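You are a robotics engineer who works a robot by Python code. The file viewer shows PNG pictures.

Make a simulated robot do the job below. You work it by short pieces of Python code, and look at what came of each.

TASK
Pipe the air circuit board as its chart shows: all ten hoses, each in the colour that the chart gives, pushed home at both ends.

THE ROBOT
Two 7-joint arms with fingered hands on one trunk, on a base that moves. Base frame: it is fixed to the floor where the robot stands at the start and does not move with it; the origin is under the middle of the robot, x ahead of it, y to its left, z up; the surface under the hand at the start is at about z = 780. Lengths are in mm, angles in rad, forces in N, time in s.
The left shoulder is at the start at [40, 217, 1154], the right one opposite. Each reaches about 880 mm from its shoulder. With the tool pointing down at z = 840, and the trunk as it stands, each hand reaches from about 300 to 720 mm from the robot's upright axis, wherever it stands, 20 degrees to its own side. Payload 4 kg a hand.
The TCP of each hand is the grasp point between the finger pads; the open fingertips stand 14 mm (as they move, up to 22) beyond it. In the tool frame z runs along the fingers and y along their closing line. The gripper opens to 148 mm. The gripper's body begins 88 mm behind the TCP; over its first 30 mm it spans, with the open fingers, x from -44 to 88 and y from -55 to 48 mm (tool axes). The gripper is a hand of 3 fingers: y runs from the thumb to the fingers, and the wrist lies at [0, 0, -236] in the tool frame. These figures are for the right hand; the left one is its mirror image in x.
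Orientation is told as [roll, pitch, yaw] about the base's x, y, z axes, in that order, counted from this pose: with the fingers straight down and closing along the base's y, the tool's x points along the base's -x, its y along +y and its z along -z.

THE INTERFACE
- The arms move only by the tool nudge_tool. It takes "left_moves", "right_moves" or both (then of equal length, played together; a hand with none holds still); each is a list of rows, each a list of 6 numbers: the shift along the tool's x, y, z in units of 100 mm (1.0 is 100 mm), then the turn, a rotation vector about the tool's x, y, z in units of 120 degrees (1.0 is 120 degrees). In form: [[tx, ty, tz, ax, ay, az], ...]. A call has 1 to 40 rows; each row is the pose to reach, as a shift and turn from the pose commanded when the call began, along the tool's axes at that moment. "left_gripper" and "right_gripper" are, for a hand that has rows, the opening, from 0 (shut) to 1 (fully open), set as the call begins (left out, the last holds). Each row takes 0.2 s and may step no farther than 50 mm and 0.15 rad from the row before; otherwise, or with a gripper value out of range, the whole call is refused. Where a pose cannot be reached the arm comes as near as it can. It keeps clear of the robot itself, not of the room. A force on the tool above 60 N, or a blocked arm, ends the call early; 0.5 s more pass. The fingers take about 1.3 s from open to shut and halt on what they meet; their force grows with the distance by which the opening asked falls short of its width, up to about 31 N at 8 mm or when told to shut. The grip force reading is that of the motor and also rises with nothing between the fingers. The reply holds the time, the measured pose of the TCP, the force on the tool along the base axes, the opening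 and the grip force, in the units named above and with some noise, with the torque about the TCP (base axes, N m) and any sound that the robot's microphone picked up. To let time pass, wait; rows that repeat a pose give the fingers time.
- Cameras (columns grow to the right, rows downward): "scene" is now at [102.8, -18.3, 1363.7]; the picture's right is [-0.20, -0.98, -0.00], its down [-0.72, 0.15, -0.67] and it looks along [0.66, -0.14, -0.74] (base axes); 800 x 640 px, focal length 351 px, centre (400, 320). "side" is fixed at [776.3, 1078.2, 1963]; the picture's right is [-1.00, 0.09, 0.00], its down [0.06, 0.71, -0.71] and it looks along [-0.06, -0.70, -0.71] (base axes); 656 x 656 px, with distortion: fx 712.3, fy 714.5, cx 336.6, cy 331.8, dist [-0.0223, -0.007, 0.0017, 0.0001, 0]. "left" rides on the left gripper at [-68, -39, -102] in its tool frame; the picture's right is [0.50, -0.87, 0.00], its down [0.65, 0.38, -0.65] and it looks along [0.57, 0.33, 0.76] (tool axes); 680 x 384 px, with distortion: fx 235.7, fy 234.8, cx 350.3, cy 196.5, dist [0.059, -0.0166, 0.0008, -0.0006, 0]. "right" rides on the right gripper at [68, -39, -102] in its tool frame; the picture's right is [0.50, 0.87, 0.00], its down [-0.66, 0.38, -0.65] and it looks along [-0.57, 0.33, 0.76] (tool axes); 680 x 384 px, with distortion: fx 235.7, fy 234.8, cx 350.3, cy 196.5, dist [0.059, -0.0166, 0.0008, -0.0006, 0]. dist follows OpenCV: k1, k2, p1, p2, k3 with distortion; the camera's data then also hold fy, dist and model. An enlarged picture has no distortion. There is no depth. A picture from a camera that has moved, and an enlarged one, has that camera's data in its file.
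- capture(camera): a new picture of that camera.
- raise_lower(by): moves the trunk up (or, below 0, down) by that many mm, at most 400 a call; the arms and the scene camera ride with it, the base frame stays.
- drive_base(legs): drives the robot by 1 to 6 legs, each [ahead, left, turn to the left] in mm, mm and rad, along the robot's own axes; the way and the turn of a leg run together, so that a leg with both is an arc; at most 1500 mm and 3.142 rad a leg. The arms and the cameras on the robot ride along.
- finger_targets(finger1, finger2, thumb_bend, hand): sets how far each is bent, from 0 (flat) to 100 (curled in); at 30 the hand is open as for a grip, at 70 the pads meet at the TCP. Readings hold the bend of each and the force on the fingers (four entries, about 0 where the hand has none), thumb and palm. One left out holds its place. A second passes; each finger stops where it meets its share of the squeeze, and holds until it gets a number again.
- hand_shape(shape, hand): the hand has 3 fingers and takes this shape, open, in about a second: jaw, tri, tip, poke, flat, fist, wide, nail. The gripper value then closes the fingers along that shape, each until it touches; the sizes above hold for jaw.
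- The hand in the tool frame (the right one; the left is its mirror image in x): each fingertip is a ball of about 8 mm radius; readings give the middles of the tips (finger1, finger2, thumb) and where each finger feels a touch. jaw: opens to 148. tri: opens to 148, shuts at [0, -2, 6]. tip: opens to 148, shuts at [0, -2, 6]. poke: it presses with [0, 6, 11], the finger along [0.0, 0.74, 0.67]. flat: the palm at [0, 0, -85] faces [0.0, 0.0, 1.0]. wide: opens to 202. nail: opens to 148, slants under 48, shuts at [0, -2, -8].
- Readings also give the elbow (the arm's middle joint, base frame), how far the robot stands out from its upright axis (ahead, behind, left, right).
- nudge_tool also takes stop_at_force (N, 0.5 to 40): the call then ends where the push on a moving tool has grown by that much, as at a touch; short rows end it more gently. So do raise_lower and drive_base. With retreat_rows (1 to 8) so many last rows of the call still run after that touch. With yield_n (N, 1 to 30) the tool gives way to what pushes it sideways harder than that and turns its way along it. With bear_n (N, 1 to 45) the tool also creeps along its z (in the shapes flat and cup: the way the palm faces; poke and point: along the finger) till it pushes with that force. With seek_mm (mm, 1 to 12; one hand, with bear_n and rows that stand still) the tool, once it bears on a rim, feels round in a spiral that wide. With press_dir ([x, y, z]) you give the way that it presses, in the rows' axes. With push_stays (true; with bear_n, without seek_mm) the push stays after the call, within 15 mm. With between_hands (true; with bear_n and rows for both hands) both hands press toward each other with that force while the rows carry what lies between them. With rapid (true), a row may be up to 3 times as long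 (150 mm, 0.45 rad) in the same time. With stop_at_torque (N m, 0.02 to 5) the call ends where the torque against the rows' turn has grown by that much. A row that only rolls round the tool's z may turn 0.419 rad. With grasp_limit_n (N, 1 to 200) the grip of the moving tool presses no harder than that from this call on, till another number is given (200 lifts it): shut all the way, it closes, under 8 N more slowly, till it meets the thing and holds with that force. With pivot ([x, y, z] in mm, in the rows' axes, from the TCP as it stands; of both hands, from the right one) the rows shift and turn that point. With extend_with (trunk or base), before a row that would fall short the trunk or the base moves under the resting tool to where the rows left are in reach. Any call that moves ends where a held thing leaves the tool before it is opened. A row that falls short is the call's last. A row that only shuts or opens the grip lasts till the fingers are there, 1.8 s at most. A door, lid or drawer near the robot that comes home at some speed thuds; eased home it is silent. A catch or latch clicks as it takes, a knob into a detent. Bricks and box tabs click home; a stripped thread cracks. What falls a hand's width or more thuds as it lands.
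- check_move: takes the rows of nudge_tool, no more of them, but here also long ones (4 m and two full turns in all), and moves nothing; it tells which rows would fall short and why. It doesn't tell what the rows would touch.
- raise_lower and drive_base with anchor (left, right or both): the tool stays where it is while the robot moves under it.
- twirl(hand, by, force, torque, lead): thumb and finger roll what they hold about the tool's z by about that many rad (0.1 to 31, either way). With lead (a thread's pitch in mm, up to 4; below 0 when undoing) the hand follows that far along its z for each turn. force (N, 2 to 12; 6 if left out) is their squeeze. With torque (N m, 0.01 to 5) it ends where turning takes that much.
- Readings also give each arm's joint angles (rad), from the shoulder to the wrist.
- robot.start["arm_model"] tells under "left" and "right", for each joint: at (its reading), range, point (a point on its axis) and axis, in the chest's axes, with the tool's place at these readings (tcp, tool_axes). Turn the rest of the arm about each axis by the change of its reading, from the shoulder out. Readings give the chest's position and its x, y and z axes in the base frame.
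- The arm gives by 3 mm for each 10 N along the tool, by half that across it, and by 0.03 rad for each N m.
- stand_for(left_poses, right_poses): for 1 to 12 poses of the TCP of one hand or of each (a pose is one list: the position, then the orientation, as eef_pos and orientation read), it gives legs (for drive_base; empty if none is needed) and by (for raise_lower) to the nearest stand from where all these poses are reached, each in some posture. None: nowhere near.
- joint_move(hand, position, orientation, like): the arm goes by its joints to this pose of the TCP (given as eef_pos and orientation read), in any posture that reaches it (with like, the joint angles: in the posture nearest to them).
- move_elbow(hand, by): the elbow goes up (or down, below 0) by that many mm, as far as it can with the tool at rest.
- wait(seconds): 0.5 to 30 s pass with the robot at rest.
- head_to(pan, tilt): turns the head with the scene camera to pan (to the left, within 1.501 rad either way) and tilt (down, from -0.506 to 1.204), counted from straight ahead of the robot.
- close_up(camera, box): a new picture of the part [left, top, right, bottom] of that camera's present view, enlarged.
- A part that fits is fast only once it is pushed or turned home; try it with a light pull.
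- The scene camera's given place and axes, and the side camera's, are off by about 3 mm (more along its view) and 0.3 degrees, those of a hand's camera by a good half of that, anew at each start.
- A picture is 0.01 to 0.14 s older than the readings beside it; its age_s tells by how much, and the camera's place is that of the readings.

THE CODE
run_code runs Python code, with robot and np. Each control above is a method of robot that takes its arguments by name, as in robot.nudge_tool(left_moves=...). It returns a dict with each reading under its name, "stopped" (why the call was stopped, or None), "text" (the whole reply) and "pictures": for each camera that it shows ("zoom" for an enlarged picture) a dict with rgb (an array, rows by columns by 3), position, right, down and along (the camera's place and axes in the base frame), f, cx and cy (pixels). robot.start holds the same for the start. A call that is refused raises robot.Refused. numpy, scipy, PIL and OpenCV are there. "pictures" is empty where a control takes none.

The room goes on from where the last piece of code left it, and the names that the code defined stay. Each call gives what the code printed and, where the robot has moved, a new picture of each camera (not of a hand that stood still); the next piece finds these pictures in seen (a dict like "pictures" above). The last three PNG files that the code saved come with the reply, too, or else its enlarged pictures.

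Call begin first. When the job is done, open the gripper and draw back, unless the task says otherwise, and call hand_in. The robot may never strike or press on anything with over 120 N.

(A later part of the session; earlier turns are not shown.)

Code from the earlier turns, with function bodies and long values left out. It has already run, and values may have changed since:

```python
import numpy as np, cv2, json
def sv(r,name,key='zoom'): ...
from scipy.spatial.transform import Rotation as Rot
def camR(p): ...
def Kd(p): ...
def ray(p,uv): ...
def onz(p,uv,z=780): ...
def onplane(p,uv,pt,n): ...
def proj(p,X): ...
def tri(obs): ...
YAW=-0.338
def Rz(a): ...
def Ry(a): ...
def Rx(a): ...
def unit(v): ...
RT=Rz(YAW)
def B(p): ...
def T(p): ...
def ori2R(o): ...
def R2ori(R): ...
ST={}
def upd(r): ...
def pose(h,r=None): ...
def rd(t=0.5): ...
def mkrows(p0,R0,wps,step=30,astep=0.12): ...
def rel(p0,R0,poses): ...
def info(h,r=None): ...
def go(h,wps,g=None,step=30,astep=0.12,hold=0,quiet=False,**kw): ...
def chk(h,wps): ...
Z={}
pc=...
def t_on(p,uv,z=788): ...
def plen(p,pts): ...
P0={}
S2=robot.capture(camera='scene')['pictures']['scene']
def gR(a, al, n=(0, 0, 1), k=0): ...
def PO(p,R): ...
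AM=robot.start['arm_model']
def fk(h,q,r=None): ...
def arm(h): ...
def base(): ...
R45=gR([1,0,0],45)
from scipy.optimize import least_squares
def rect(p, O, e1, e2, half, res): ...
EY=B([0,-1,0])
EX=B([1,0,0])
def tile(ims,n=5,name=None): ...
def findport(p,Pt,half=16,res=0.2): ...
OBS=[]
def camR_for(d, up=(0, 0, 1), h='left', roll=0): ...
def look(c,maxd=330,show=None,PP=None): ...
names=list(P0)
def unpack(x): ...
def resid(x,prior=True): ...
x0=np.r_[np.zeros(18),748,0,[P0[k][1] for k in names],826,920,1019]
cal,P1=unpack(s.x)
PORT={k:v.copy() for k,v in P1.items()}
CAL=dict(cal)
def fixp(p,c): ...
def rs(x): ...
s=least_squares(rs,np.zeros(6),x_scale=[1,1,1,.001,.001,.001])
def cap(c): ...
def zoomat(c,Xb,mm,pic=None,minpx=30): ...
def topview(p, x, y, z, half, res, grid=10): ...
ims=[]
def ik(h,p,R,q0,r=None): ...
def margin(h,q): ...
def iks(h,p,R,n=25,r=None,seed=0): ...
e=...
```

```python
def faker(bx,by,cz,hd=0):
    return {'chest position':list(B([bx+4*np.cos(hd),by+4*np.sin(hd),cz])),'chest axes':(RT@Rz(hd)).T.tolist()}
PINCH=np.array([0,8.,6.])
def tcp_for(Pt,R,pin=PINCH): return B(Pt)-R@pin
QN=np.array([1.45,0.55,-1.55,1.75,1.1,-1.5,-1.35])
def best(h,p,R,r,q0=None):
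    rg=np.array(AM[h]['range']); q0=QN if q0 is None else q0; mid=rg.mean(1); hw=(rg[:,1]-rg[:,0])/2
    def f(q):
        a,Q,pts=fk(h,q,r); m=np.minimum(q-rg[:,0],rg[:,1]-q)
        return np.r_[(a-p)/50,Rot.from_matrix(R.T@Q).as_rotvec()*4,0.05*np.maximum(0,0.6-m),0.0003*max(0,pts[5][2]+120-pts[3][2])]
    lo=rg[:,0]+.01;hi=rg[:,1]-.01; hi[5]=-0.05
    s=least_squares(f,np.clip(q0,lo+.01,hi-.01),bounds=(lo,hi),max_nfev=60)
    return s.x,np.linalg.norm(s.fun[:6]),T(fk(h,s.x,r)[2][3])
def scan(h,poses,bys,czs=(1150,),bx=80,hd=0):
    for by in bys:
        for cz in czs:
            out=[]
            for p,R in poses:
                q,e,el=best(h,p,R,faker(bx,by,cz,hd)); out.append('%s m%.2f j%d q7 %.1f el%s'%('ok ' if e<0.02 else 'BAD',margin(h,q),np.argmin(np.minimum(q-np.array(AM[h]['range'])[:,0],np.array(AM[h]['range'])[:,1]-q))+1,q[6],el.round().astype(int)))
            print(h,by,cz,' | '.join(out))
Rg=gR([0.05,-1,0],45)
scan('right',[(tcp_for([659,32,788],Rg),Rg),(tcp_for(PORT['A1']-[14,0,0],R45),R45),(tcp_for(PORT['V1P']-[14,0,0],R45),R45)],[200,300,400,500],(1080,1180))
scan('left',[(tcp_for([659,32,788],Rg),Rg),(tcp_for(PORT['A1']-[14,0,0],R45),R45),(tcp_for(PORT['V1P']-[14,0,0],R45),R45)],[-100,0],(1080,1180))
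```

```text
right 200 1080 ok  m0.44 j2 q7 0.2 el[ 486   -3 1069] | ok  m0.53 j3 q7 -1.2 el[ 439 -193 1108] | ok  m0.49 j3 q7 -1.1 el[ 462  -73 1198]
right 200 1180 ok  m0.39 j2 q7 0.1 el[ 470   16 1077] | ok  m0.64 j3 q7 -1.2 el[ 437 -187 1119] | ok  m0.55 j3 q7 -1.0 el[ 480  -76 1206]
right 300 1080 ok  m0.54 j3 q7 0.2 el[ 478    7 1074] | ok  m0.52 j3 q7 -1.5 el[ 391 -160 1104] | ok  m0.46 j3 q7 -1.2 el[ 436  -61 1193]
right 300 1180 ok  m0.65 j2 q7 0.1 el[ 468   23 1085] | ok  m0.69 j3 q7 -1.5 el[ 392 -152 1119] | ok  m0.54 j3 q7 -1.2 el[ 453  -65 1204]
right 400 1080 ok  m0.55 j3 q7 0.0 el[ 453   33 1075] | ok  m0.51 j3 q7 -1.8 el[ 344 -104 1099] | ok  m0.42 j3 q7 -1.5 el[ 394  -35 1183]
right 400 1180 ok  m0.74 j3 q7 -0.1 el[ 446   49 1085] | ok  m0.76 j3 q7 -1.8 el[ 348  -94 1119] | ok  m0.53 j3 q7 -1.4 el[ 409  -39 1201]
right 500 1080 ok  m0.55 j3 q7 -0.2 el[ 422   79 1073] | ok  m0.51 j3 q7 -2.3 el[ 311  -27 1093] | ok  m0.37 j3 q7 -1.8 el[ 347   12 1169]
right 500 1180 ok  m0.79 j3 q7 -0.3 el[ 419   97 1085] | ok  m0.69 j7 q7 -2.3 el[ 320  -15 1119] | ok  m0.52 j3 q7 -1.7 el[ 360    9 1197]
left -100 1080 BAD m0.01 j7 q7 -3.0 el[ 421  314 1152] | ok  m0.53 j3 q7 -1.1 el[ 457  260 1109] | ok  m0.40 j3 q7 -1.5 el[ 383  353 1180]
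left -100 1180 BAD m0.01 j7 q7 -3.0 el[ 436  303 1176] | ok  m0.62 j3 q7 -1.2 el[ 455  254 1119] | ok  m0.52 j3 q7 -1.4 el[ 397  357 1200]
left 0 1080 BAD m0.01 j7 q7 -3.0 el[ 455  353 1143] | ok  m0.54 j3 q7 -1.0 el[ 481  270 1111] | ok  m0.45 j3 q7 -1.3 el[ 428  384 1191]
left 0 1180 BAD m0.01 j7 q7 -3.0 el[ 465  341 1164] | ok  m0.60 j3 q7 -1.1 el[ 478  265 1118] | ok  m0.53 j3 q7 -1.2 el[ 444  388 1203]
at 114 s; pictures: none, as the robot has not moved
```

```python
print('leg foot',t_on(S2,(527,501),0),t_on(S2,(517,493),0))
def drive_to(x=None,y=None,hd=0.0,**kw):
    b=ST['r']['robot x, y, heading']; cur=T([b[0],b[1],0]); x=cur[0] if x is None else x; y=cur[1] if y is None else y
    d=Rz(-(b[2]-YAW))@np.array([x-cur[0],y-cur[1],0]); dh=hd-(b[2]-YAW)
    if abs(dh)<0.012: legs=[[float(d[0]),float(d[1]),0.0]]
    else: legs=[[float(d[0]),float(d[1]),0.0],[0.,0.,float(dh)]]
    r=upd(robot.drive_base(legs=legs,**kw)); 
    if r['stopped']: print('STOP',r['stopped'])
    base(); return r
def trunk(z,**kw):
    r=upd(robot.raise_lower(by=float(z-ST['r']['chest position'][2]),**kw))
    if r['stopped']: print('STOP',r['stopped'])
    return r
drive_to(75,300); trunk(1180)
def fing(h,f1=None,f2=None,th=None):
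    a={k:float(v) for k,v in (('finger1',f1),('finger2',f2),('thumb_bend',th)) if v is not None}
    r=upd(robot.finger_targets(hand=h,**a)); return r
def finfo(h):
    r=ST['r']; print(h,'bend',r[h+'_bend'],'tips',r[h+'_fingertips'],'ff',r[h+'_finger forces'],'gf',r[h+'_gripper_force'],[ (k,v) for k,v in r.items() if h in k and 'touch' in k])
fing('right',59,59,52)
Rg=gR([0.055,-1,0],45)
w=[(tcp_for([640,32,1000],Rg),Rg),(tcp_for([659,32,850],Rg),Rg)]
print(chk('right',w)); r=go('right',w); arm('right'); finfo('right')
```

```text
leg foot [ 398.97 -806.8     0.  ] [ 441.24 -796.97    0.  ]
base [ 76.  293.8] -0.004 chest z 1303.6
every row is in reach
right fingertips at the last pose, as now bent (base frame): [[608.0, -177.0, 845.0], [657.0, -191.0, 844.0], [622.0, -222.0, 884.0]]
right T [657.   29.3 858.2] z [ 0.04 -0.71 -0.71] y [-0.04  0.71 -0.71] F [-0.2 -0.4  0. ] w 45.6 gf 0.1 stop None
right q [1.607, 0.215, -2.215, 1.239, 2.035, -1.998, 0.096] elbow [ 480.   26. 1175.] wrist [ 645.  198. 1029.]
right bend [59.0, 59.0, 52.0] tips [[25.7, 14.2, 6.0], [-24.9, 15.7, 6.4], [-0.6, -40.8, 6.2]] ff [0.1, 0.0, 0.0, 0.0, 0.0, 0.0] gf 0.1 []
at 125 s; pictures: scene, right, left, side
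```

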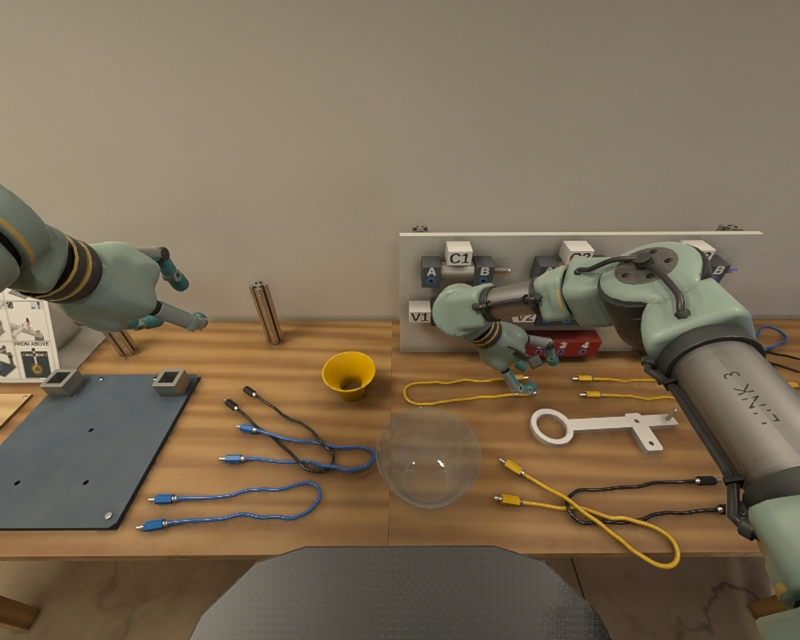

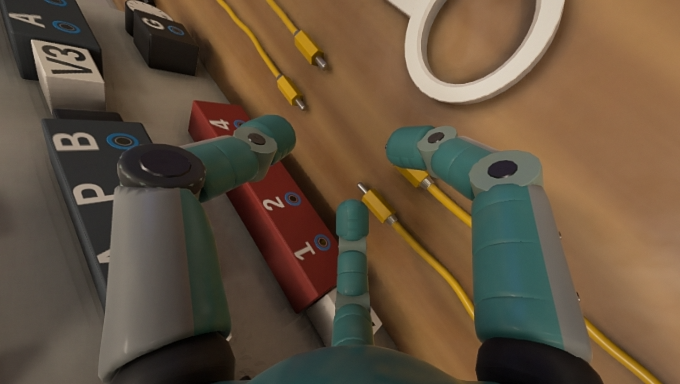

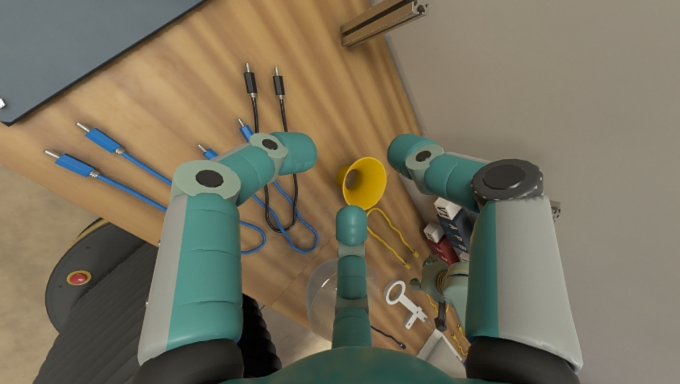

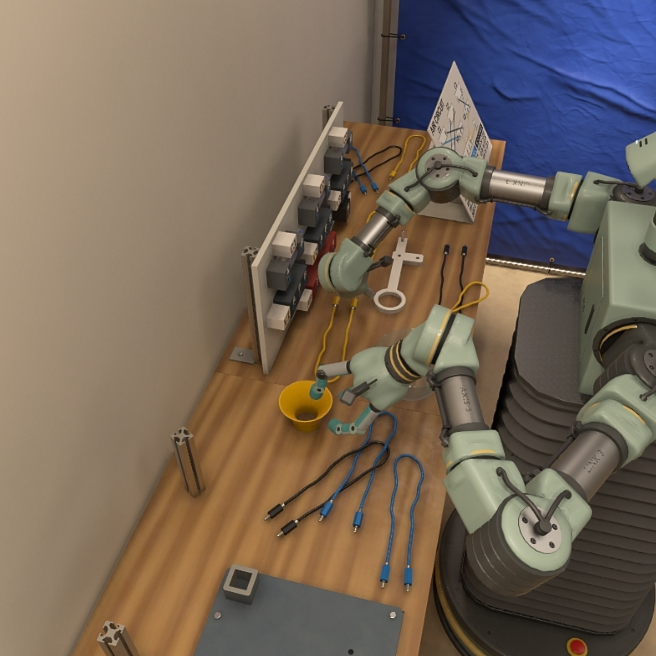

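```python
def gop(h,p,R,tol=0.5,n=3,**kw):
    r=go(h,[(p,R)],quiet=True,**kw)
    for i in range(n):
        if r['stopped']: break
        q,Q=pose(h)
        if np.linalg.norm(q-p)<tol and Rot.from_matrix(Q.T@R).magnitude()<0.006: break
        r=go(h,[(p,R)],quiet=True,hold=1,**kw)
    return r
LB,LN,LC,AF=28.,13.,6.,14.
def plugpts(c,a,n):
    # c: body centre, a: axis to nose, n: vertex direction (base frame)
    a=unit(a); n=unit(n-a*(n@a)); s=np.cross(a,n); L=[]
    ring=lambda t,r,k,ph=0: [c+a*t+r*(np.cos(2*np.pi*i/k+ph)*n+np.sin(2*np.pi*i/k+ph)*s) for i in range(k+1)]
    r1=ring(-LB/2,AF/np.sqrt(3),6); r2=ring(LB/2,AF/np.sqrt(3),6); L+=[r1,r2]+[[r1[i],r2[i]] for i in range(6)]
    L+=[ring(LB/2+LN-0.7,3,16),ring(-LB/2-LC,3.5,16),[c-a*(LB/2+LC),c+a*(LB/2+LN)]]
    return L
def draw(p,L,col=(255,0,255),im=None):
    im=p['rgb'].copy() if im is None else im
    for l in L:
        uv=proj(p,np.array(l)).reshape(-1,2)-0.5; cv2.polylines(im,[np.round(uv*16).astype(np.int32)],False,col,1,cv2.LINE_AA,4)
    return im
def crop(p,im,Xb,mm,out=400):
    uv=proj(p,Xb); d=(np.array(Xb)-p['position'])@camR(p)[:,2]; s=out/(2*mm*p['f']/d)
    M=np.array([[s,0,out/2-s*uv[0]],[0,s,out/2-s*uv[1]]]); return cv2.warpAffine(im,M,(out,out),flags=cv2.INTER_LINEAR)
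def recenter(p,Xb,mm,up=(0,0,1),out=420):
    # virtual camera at same place, looking straight at Xb, upright
    o=np.array(p['position']); v=np.array(Xb)-o; d=np.linalg.norm(v); v=v/d; rt=unit(np.cross(v,up)); dn=np.cross(v,rt)
    res=2*mm/(out-1); im=rect(p,Xb,rt,dn,mm,res)
    return dict(rgb=im,position=o,right=rt,down=dn,along=v,f=d/res,cx=im.shape[1]/2,cy=im.shape[0]/2)
def views(Xb,cams,mm=40,L=None,name='a.png',out=420):
    ims=[];V={}
    for c in cams:
        z=zoomat(c,Xb,mm*1.15)
        if z is None: continue
        V[c]=recenter(z,Xb,mm,out=out); ims.append(draw(V[c],L) if L else V[c]['rgb'])
    if name and ims: tile(ims,3,name)
    return V
UP=np.array([0,0,1.])
fing('right',61,61,52)
gop('right',tcp_for([659,31,815],Rg),Rg); info('right')
c=B([658.7,31,787]); V=views(c,['right','scene','side'],40,plugpts(c,B([0.055,-1,0]),UP))
```

```text
right T [658.9  28.7 824.8] z [ 0.04 -0.71 -0.71] y [-0.03  0.71 -0.71] F [0.3 0.5 0.3] w 43.0 gf 0.0 stop None
at 129 s; pictures: scene, right, side, a.png
```

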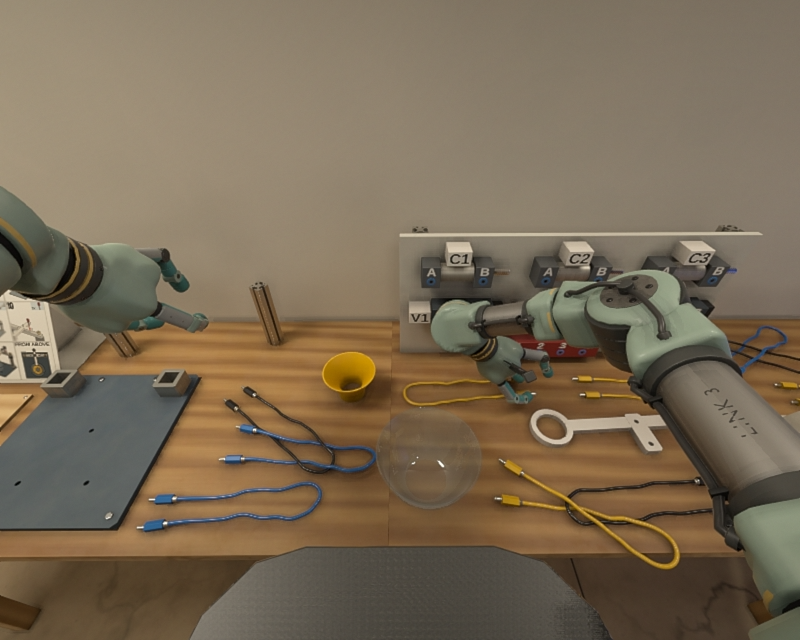

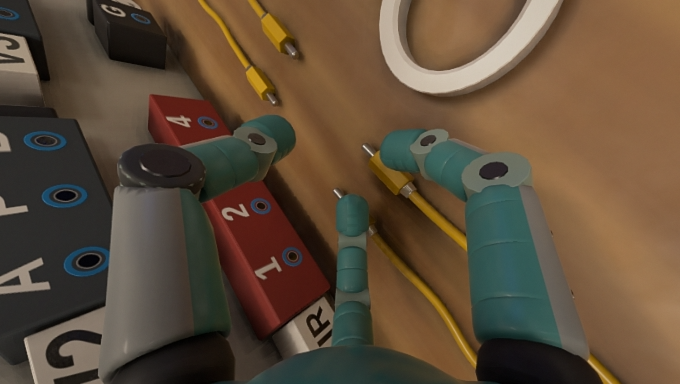

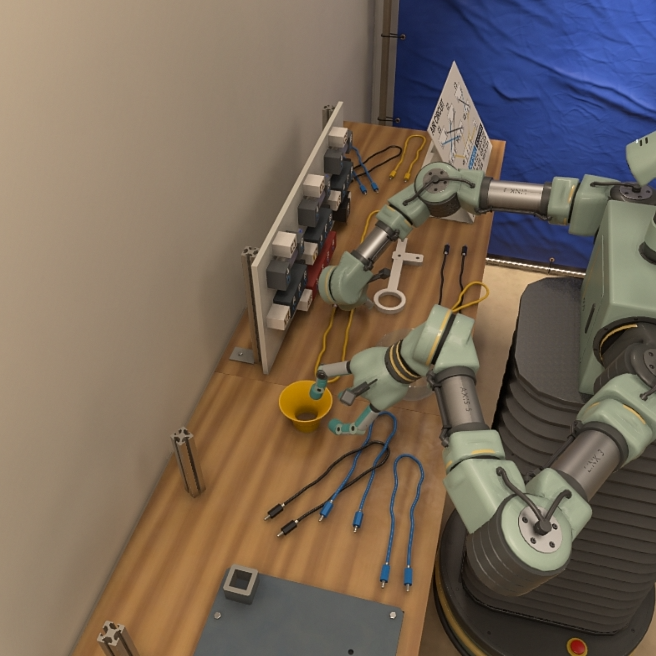

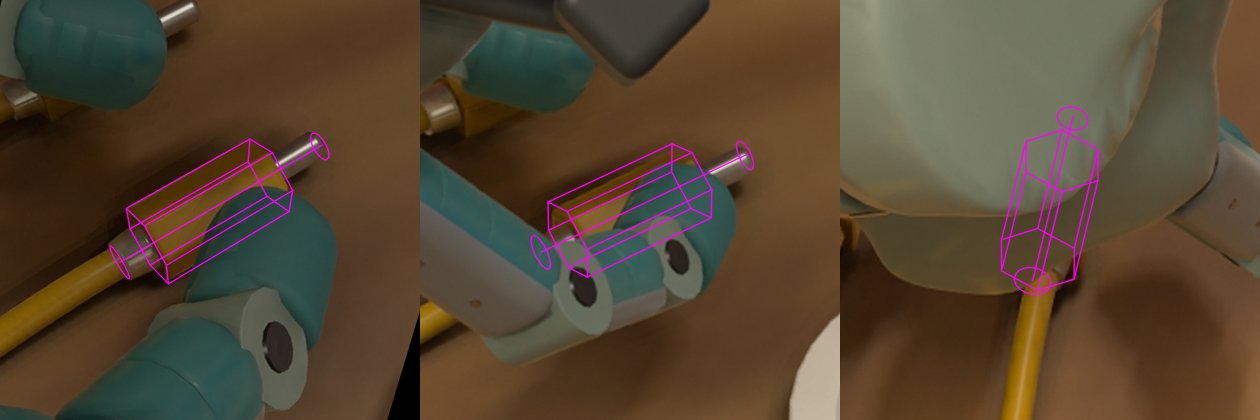

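```python
def tips(h):
    p,R=pose(h); return [T(p+R@np.array(t)) for t in ST['r'][h+'_fingertips']]
fing('right',62.5,62.5,52)
gop('right',tcp_for([658.7,32,797],Rg),Rg); print(tips('right'))
r=go('right',[(tcp_for([658.7,32,783],Rg),Rg)],step=1.5,stop_at_force=4,quiet=True); info('right'); print(tips('right')); finfo('right')
rd(); print(ST['r']['right_mean force'])
fing('right',72,72); info('right'); finfo('right'); print(tips('right'))
print(ST['r']['text'])
V=views(c,['right','scene'],40)
```

```text
[array([637.99,  33.04, 794.82]), array([677.74,  35.07, 794.43]), array([660.72,  -2.83, 831.45])]
STOP stopped in row 9 (right hand): the force on the tool changed by as much as was asked; the commanded pose now lies on the row's line, as far along as the tool got
right T [659.7  31.  801.7] z [ 0.04 -0.71 -0.71] y [-0.04  0.71 -0.71] F [-0.7 -1.5  6.6] w 41.8 gf 3.5 stop stopped in row 9 (right hand): the force on the tool changed by as much as was asked; the commanded pose now lies on the row's line, as far along as the tool got
  !! off by 8.9 0.003 []
right T [659.7  31.  801.7] z [ 0.04 -0.71 -0.71] y [-0.04  0.71 -0.71] F [-0.7 -1.5  6.6] w 41.8 gf 3.5 stop stopped in row 9 (right hand): the force on the tool changed by as much as was asked; the commanded pose now lies on the row's line, as far along as the tool got
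[array([640.02,  34.88, 788.18]), array([678.17,  36.91, 789.07]), array([662.08,  -2.17, 826.12])]
right bend [62.0, 62.0, 52.0] tips [[19.5, 13.0, 6.1], [-18.7, 12.4, 5.5], [-0.6, -40.8, 6.2]] ff [3.9, 2.6, 0.0, 0.0, 0.0, 0.1] gf 3.5 [('right_touch', [[15.3, 16.3, 14.8], [-16.0, 15.9, 15.3], None])]
[-1.39, -1.05, 6.8]
right T [660.4  31.9 800.4] z [ 0.03 -0.7  -0.71] y [-0.04  0.71 -0.7 ] F [ 0.4  0.  -0.3] w 31.2 gf 3.4 stop None
right bend [66.0, 66.0, 52.0] tips [[11.9, 3.3, 8.8], [-13.4, 4.0, 10.3], [-0.6, -40.8, 6.2]] ff [3.1, 2.9, 0.0, 0.0, 0.0, 0.1] gf 3.4 [('right_touch', [[7.0, 5.7, 11.0], [-7.2, 6.2, 9.8], None])]
[array([648.68,  27.4 , 791.88]), array([673.96,  28.18, 790.22]), array([662.85,  -1.34, 824.75])]
t: 136.7
left_eef_pos: [723.0, 374.3, 1104.6]
left_orientation: [-0.697, 0.001, 1.23]
left_ft_force: [-0.3, 0.0, 1.1]
left_mean force: [0.18, -0.19, 0.02]
left_torque: [-0.01, -0.02, -0.03]
left_gripper_width: 43.6
left_gripper_force: 0.0
left_shape: jaw
left_bend: [58.0, 58.0, 58.0]
left_finger forces: [0.0, 0.0, 0.0, 0.0, 0.0, 0.0]
left_fingertips: [[-25.7, 14.8, 6.5], [25.2, 14.9, 5.1], [0.0, -30.2, 6.6]]
left_joint angles: [1.894, 1.182, -1.52, 2.349, 1.798, -1.754, -1.419]
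left_elbow: [536.5, 700.2, 1232.3]
right_eef_pos: [633.6, -188.9, 800.4]
right_orientation: [-0.782, 0.004, -0.285]
right_ft_force: [0.4, -0.1, -0.3]
right_mean force: [-0.26, -0.22, 1.56]
right_torque: [0.01, 0.01, 0.0]
right_gripper_width: 31.2
right_gripper_force: 3.4
right_shape: fingers
right_bend: [66.0, 66.0, 52.0]
right_finger forces: [3.1, 2.9, 0.0, 0.0, 0.0, 0.1]
right_fingertips: [[11.9, 3.3, 8.8], [-13.4, 4.0, 10.3], [-0.6, -40.8, 6.2]]
right_touch: [[7.0, 5.7, 11.0], [-7.2, 6.2, 9.8], -]
right_joint angles: [1.454, 0.182, -2.166, 1.091, 1.909, -1.951, 0.045]
right_elbow: [459.5, -126.0, 1122.9]
trunk travel left (down, up): [-351.0, 154.0]
robot x, y, heading: [169.1, 252.0, -0.341]
stands out: [631.0, 276.0, 609.0, 338.0]
chest position: [175.9, 252.7, 1180.7]
chest axes: [[0.9429, -0.3329, -0.0044], [0.3329, 0.943, -0.0014], [0.0046, -0.0002, 1.0]]
head pan, tilt: [0.0, 0.7]
at 137 s; pictures: scene, right, side, a.png
```

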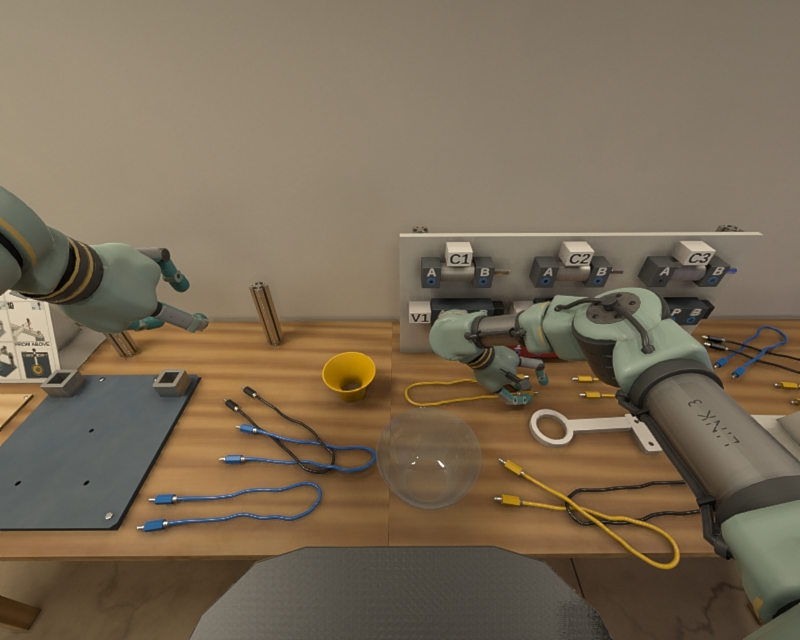

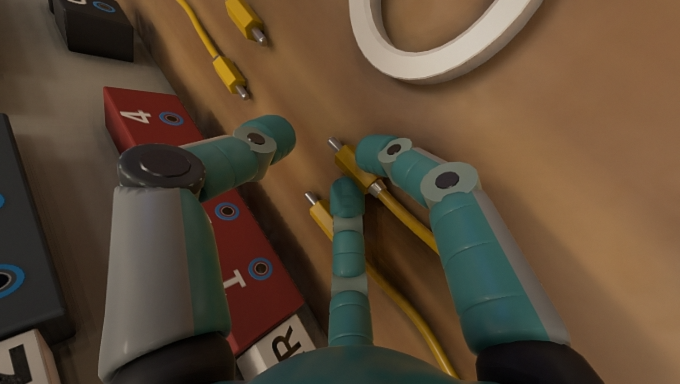

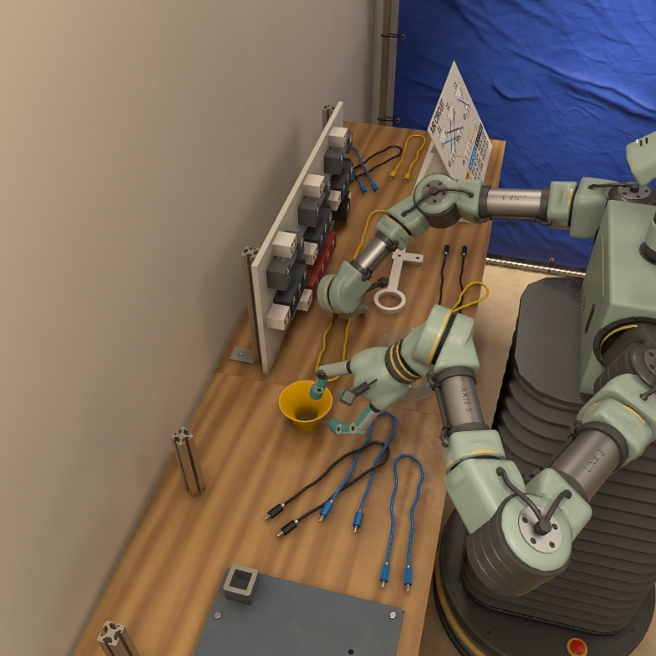

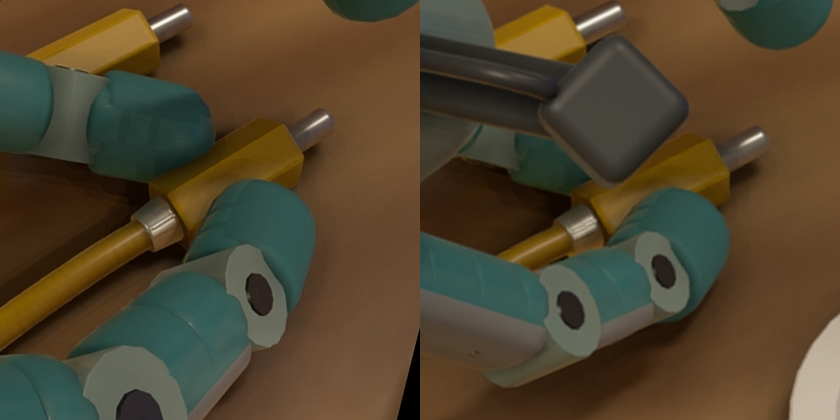

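```python
fing('right',85,85); info('right'); finfo('right'); print(tips('right'))
rd(1); finfo('right')
V=views(c,['right','scene'],40)
```

```text
right T [660.4  31.7 800.6] z [ 0.03 -0.7  -0.71] y [-0.04  0.71 -0.7 ] F [ 0.6 -0.2  0.8] w 29.0 gf 4.3 stop None
right bend [69.0, 69.0, 52.0] tips [[9.5, 2.4, 6.5], [-9.7, 2.4, 7.1], [-0.6, -40.8, 6.2]] ff [4.6, 4.6, 0.0, 0.0, 0.1, 0.1] gf 4.3 [('right_touch', [[6.4, 4.7, 10.4], [-6.4, 3.7, 10.4], None])]
[array([651.  ,  28.29, 794.33]), array([670.2 ,  28.89, 793.83]), array([662.82,  -1.56, 824.95])]
right bend [69.0, 69.0, 52.0] tips [[9.5, 2.4, 6.5], [-9.7, 2.4, 7.1], [-0.6, -40.8, 6.2]] ff [4.6, 4.6, 0.1, 0.0, 0.0, 0.0] gf 4.8 [('right_touch', [[6.5, 3.7, 10.2], [-5.7, 3.8, 10.0], None])]
at 139 s; pictures: scene, side, a.png
```

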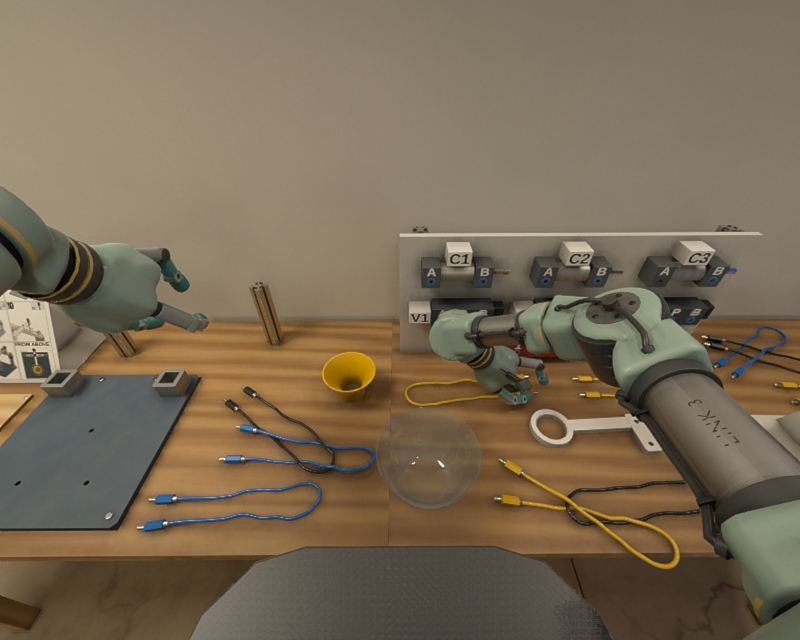

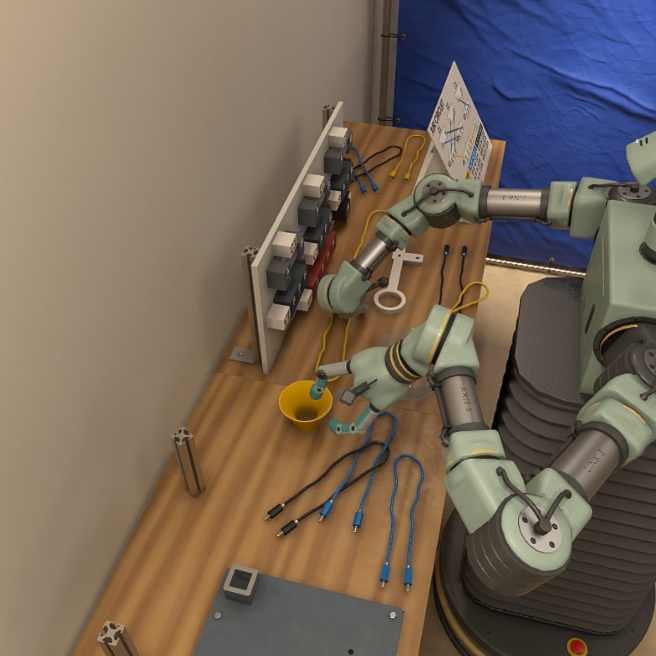

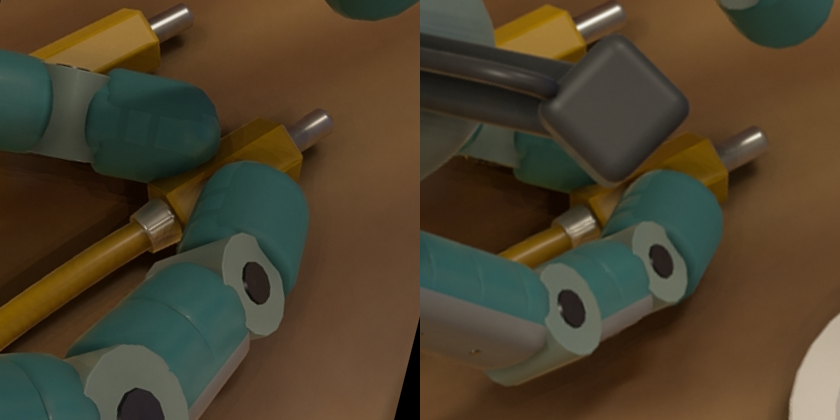

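```python
fing('right',60,60,52)
r=go('right',[(tcp_for([660,36,805],Rg),Rg)],quiet=True)
r=upd(robot.hand_shape(shape='jaw',hand='right')) if False else None
Rg=gR([0.055,-1,0],40)
r=go('right',[(tcp_for([660,36,815],Rg),Rg)],g=0.3,hold=4); finfo('right'); print(ST['r']['right_shape'])
z=zoomat('right',B([660,28,787]),40); z2=zoomat('scene',B([660,28,787]),40)
tile([topview(z,660,28,787,40,0.16),topview(z2,660,28,787,40,0.16)],2,'a.png')
```

```text
STOP stopped in row 1 (right hand): the held thing left the tool; the commanded pose is now the measured one
right T [659.8  33.  809.5] z [ 0.04 -0.7  -0.71] y [-0.04  0.71 -0.7 ] F [ 0.4 -0.1  0.3] w 43.4 gf 0.0 stop stopped in row 1 (right hand): the held thing left the tool; the commanded pose is now the measured one
  !! off by 5.6 0.006 []
right T [661.7  36.8 826. ] z [ 0.04 -0.76 -0.64] y [-0.03  0.64 -0.76] F [0.2 0.5 0.1] w 43.1 gf 0.1 stop None
right bend [59.0, 58.0, 58.0] tips [[24.9, 15.5, 5.8], [-26.3, 14.6, 5.9], [0.7, -29.5, 6.3]] ff [0.0, 0.0, 0.0, 0.1, 0.0, 0.0] gf 0.1 []
jaw
at 142 s; pictures: scene, right, side, a.png
```

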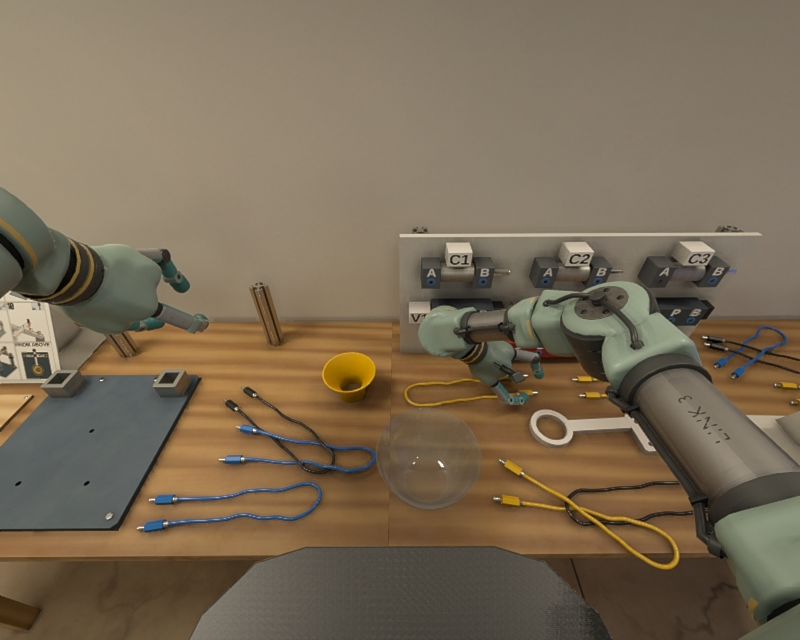

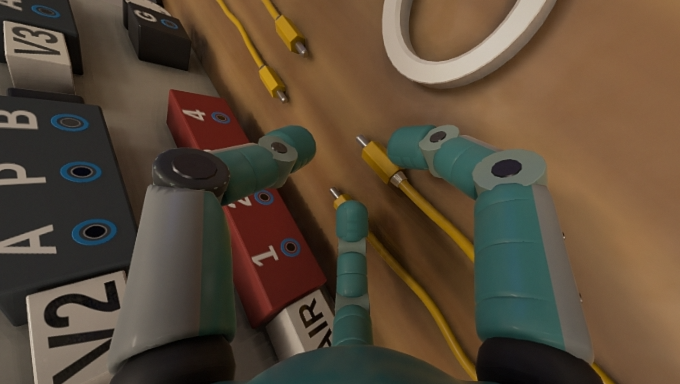

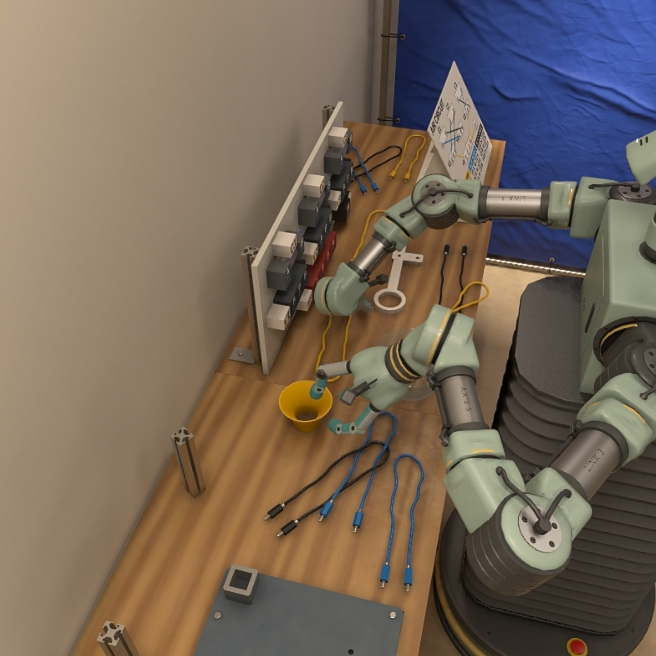

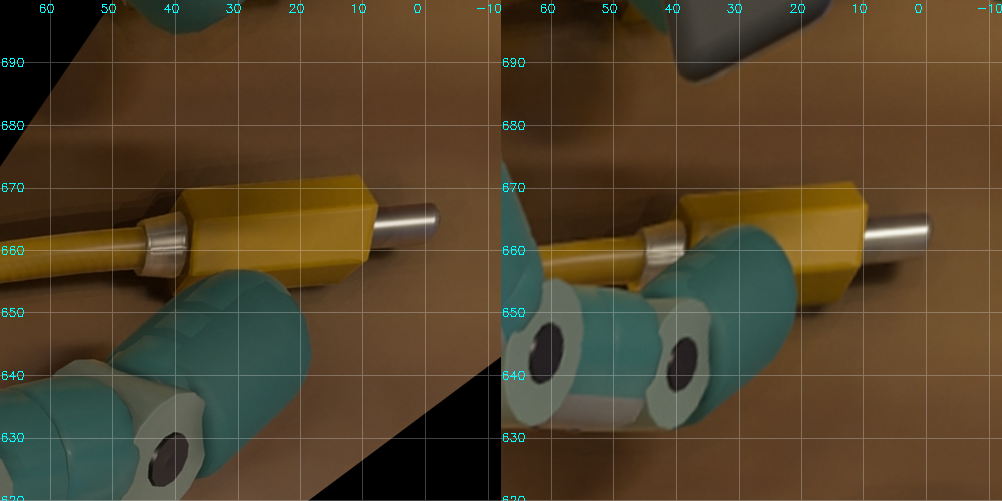

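```python
def tipsinfo(h):
    r=ST['r'];p,R=pose(h); print('  tipsT',np.array(tips(h)).round(1).tolist(),'touchT',[None if t is None else T(p+R@np.array(t)).round(1).tolist() for t in r.get(h+'_touch',[])])
Rg=gR([0.06,-1,0],40)
gop('right',tcp_for([661.7,30,798],Rg),Rg,g=0.18); finfo('right'); tipsinfo('right')
r=go('right',[(tcp_for([661.7,30,782],Rg),Rg)],step=1.5,stop_at_force=6,quiet=True); finfo('right'); tipsinfo('right')
r=upd(robot.nudge_tool(right_moves=[[0]*6]*5,right_gripper=0.0,grasp_limit_n=10)); info('right'); finfo('right'); tipsinfo('right')
c=B([662,24,788]); V=views(c,['right','scene'],40)
```

```text
right bend [63.0, 63.0, 63.0] tips [[18.3, 10.0, 5.9], [-18.6, 10.5, 6.6], [-0.4, -21.1, 5.3]] ff [0.2, 0.0, 0.1, 0.0, 0.0, 0.0] gf 0.1 []
  tipsT [[643.9, 29.1, 797.6], [680.8, 31.1, 796.9], [663.7, 10.7, 821.9]] touchT []
STOP stopped in row 11 (right hand): the force on the tool changed by as much as was asked; the commanded pose now lies on the row's line, as far along as the tool got
right T [661.5  29.  800.2] z [ 0.05 -0.77 -0.64] y [-0.03  0.64 -0.77] F [-0.7  0.1  4.4] w 25.4 gf 0.1 stop stopped in row 11 (right hand): the force on the tool changed by as much as was asked; the commanded pose now lies on the row's line, as far along as the tool got
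  !! off by 8.2 0.006 []
right bend [63.0, 64.0, 63.0] tips [[18.3, 10.0, 5.9], [-16.9, 10.3, 6.3], [-0.4, -21.1, 5.3]] ff [2.4, 2.7, 0.0, 0.0, 0.0, 0.0] gf 0.1 [('right_touch', [[20.9, 16.7, 11.8], [-20.5, 17.1, 10.4], None])]
  tipsT [[643.2, 29.8, 788.6], [678.3, 31.8, 788.3], [662.9, 11.5, 813.0]] touchT [[640.7, 29.4, 779.7], [681.9, 33.2, 780.5], None]
right T [664.4  30.8 798.1] z [ 0.05 -0.77 -0.64] y [-0.03  0.64 -0.77] F [-0.1 -0.6  2.8] w 6.4 gf 10.4 stop None
right bend [69.0, 69.0, 72.0] tips [[10.0, 3.8, 4.6], [-10.8, 3.4, 4.8], [0.4, -3.9, 4.7]] ff [7.5, 8.5, 0.0, 0.1, 5.2, 0.1] gf 10.4 [('right_touch', [[5.6, 6.4, 7.9], [-5.6, 4.7, 8.3], [-1.4, -0.1, 5.8]])]
  tipsT [[654.5, 29.1, 792.2], [675.3, 29.9, 792.5], [664.4, 24.6, 798.1]] touchT [[659.0, 28.5, 788.1], [670.2, 27.7, 789.2], [666.1, 26.3, 794.5]]
at 151 s; pictures: scene, right, side, a.png
```

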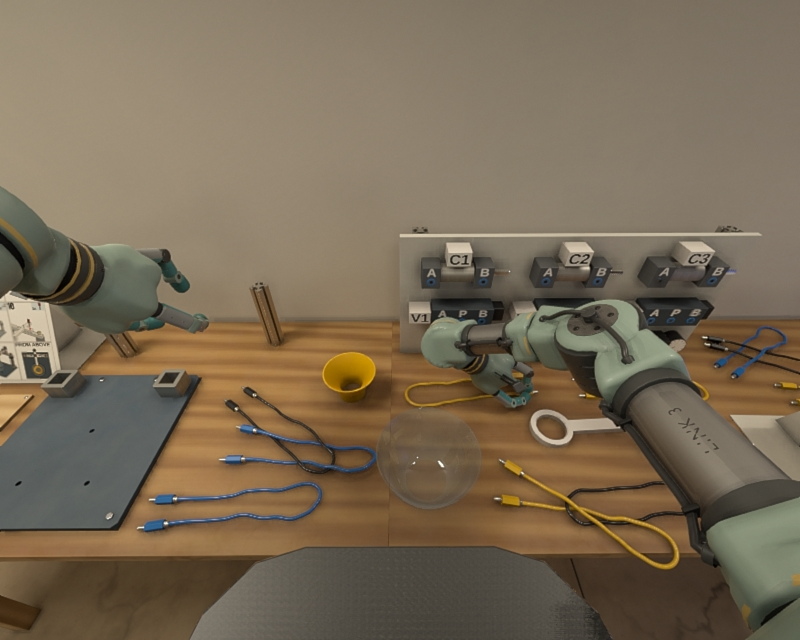

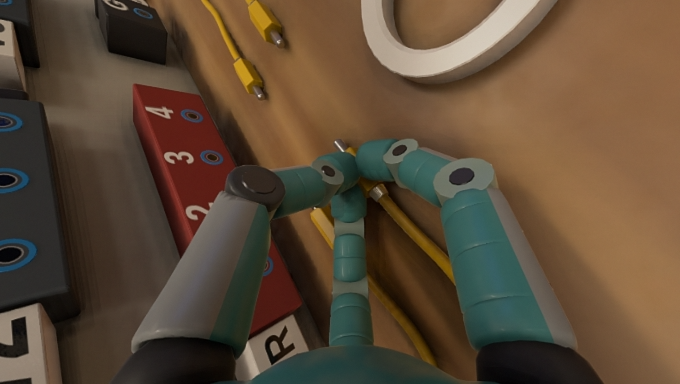

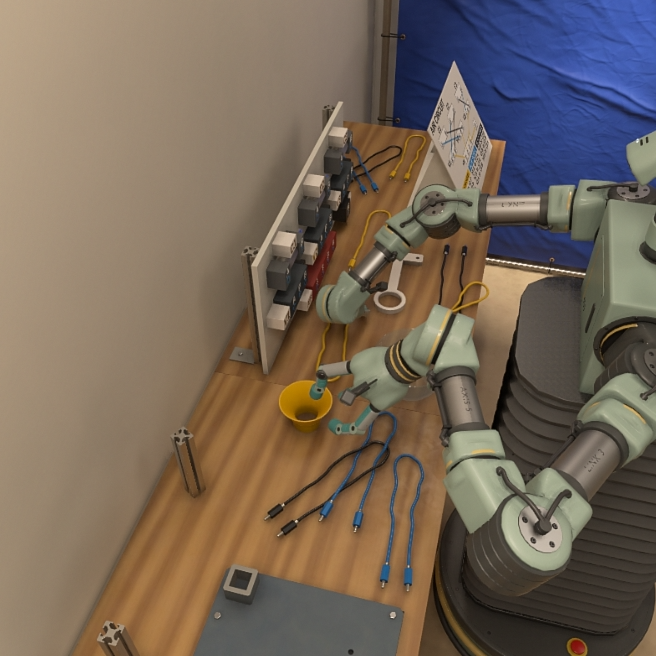

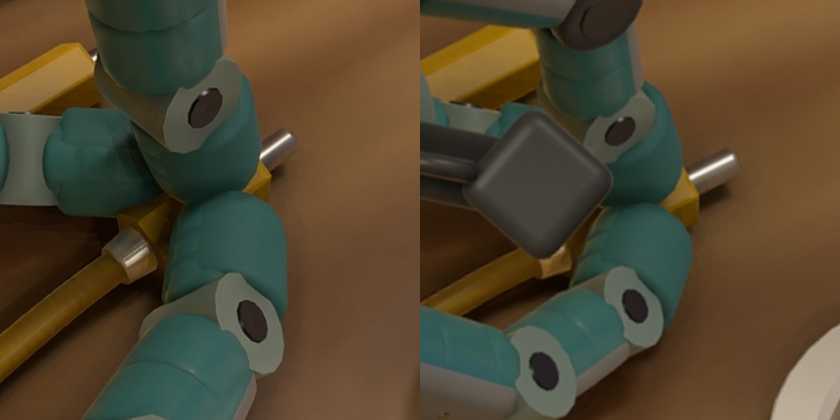

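```python
p,R=pose('right')
r=go('right',[(p+[0,0,25],R)],step=4); finfo('right'); tipsinfo('right')
c=B([664,24,810]); V=views(c,['right','scene'],40)
```

```text
right T [662.1  28.5 823.5] z [ 0.05 -0.77 -0.64] y [-0.03  0.64 -0.77] F [ 0.5 -0.3 -0.5] w 5.4 gf 10.2 stop None
right bend [68.0, 69.0, 73.0] tips [[10.6, 5.6, 5.2], [-9.4, 3.8, 5.3], [-0.6, -3.4, 3.1]] ff [8.1, 8.7, 0.0, 0.0, 0.0, 0.1] gf 10.2 [('right_touch', [[5.9, 6.5, 8.3], [-5.7, 4.5, 7.0], None])]
  tipsT [[651.6, 27.4, 815.8], [671.6, 27.4, 817.2], [663.0, 24.0, 824.1]] touchT [[656.4, 25.9, 813.2], [668.0, 26.3, 815.6], None]
at 153 s; pictures: scene, right, side, a.png
```

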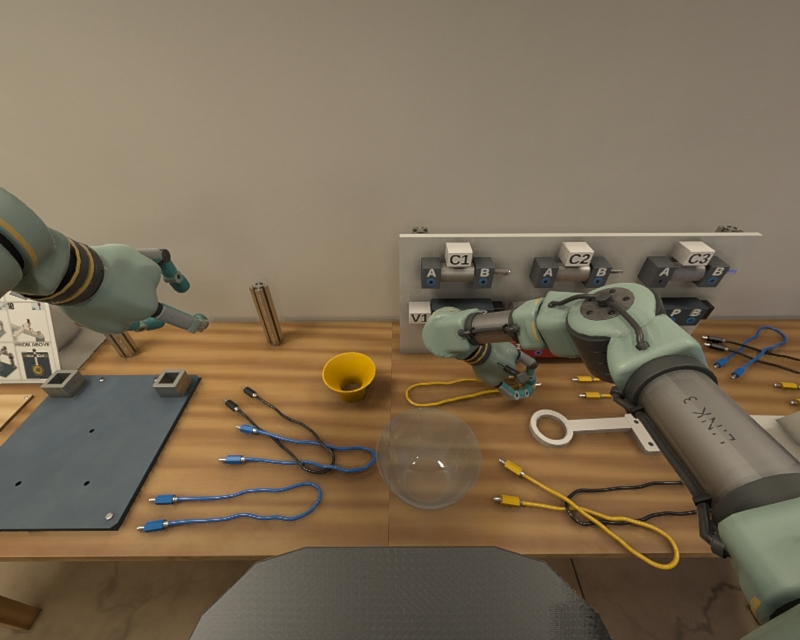

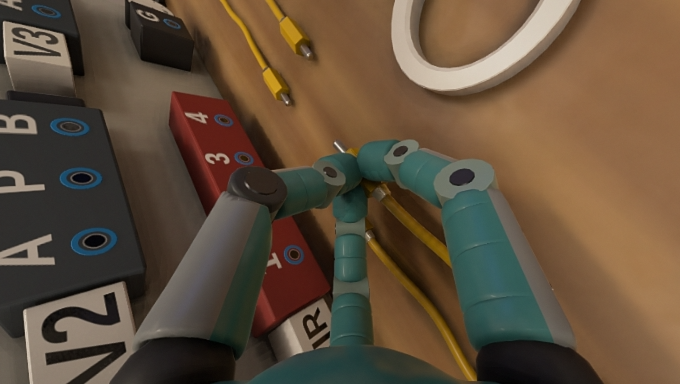

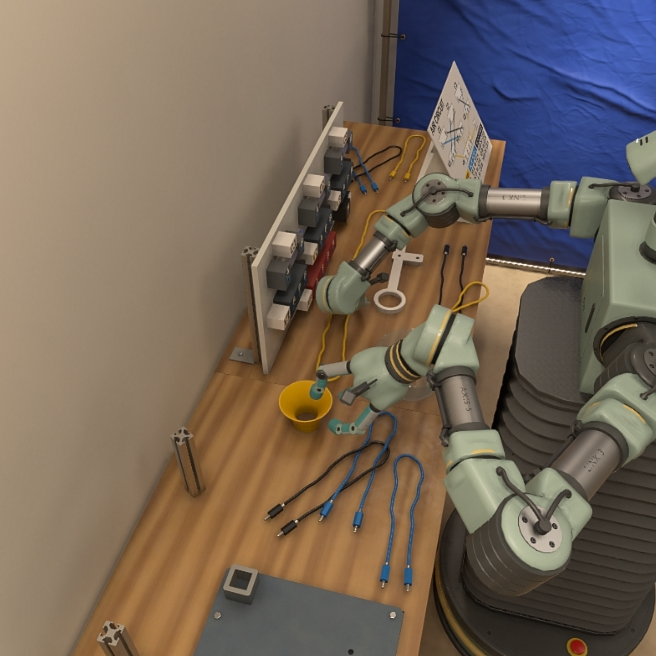

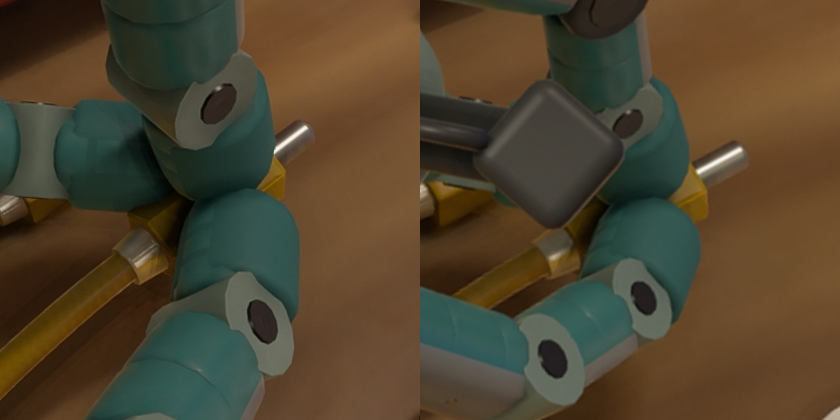

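```python
R40=gR([1,0,0],40)
PIN2=np.array([0,6.,9.])
w=[(tcp_for([650,30,880],Rg,PIN2),Rg),(tcp_for([660,29,880],R40,PIN2),R40),(tcp_for([680,29,835],R40,PIN2),R40)]
print(chk('right',w).split('\n')[0])
r=go('right',w,step=20,astep=0.08); arm('right'); finfo('right'); rd()
p,R=pose('right'); c=p+R@PIN2+EX*5; V=views(c,['right','scene','side'],35)
```

```text
every row is in reach
right T [676.   29.1 845.6] z [ 0.76  0.   -0.65] y [-0.65  0.   -0.76] F [ 0.1 -0.3 -0.6] w 6.0 gf 10.2 stop None
right q [1.527, 0.831, -2.154, 1.936, 0.534, -1.11, -1.016] elbow [ 380. -174. 1154.] wrist [ 493.   30. 1000.]
right bend [69.0, 69.0, 73.0] tips [[9.7, 5.0, 3.9], [-9.4, 3.8, 5.3], [-0.6, -3.4, 3.1]] ff [6.8, 8.4, 0.1, 0.0, 0.1, 0.0] gf 10.2 [('right_touch', [[5.8, 5.4, 8.9], [-7.3, 5.4, 9.1], None])]
at 159 s; pictures: scene, right, side, a.png
```

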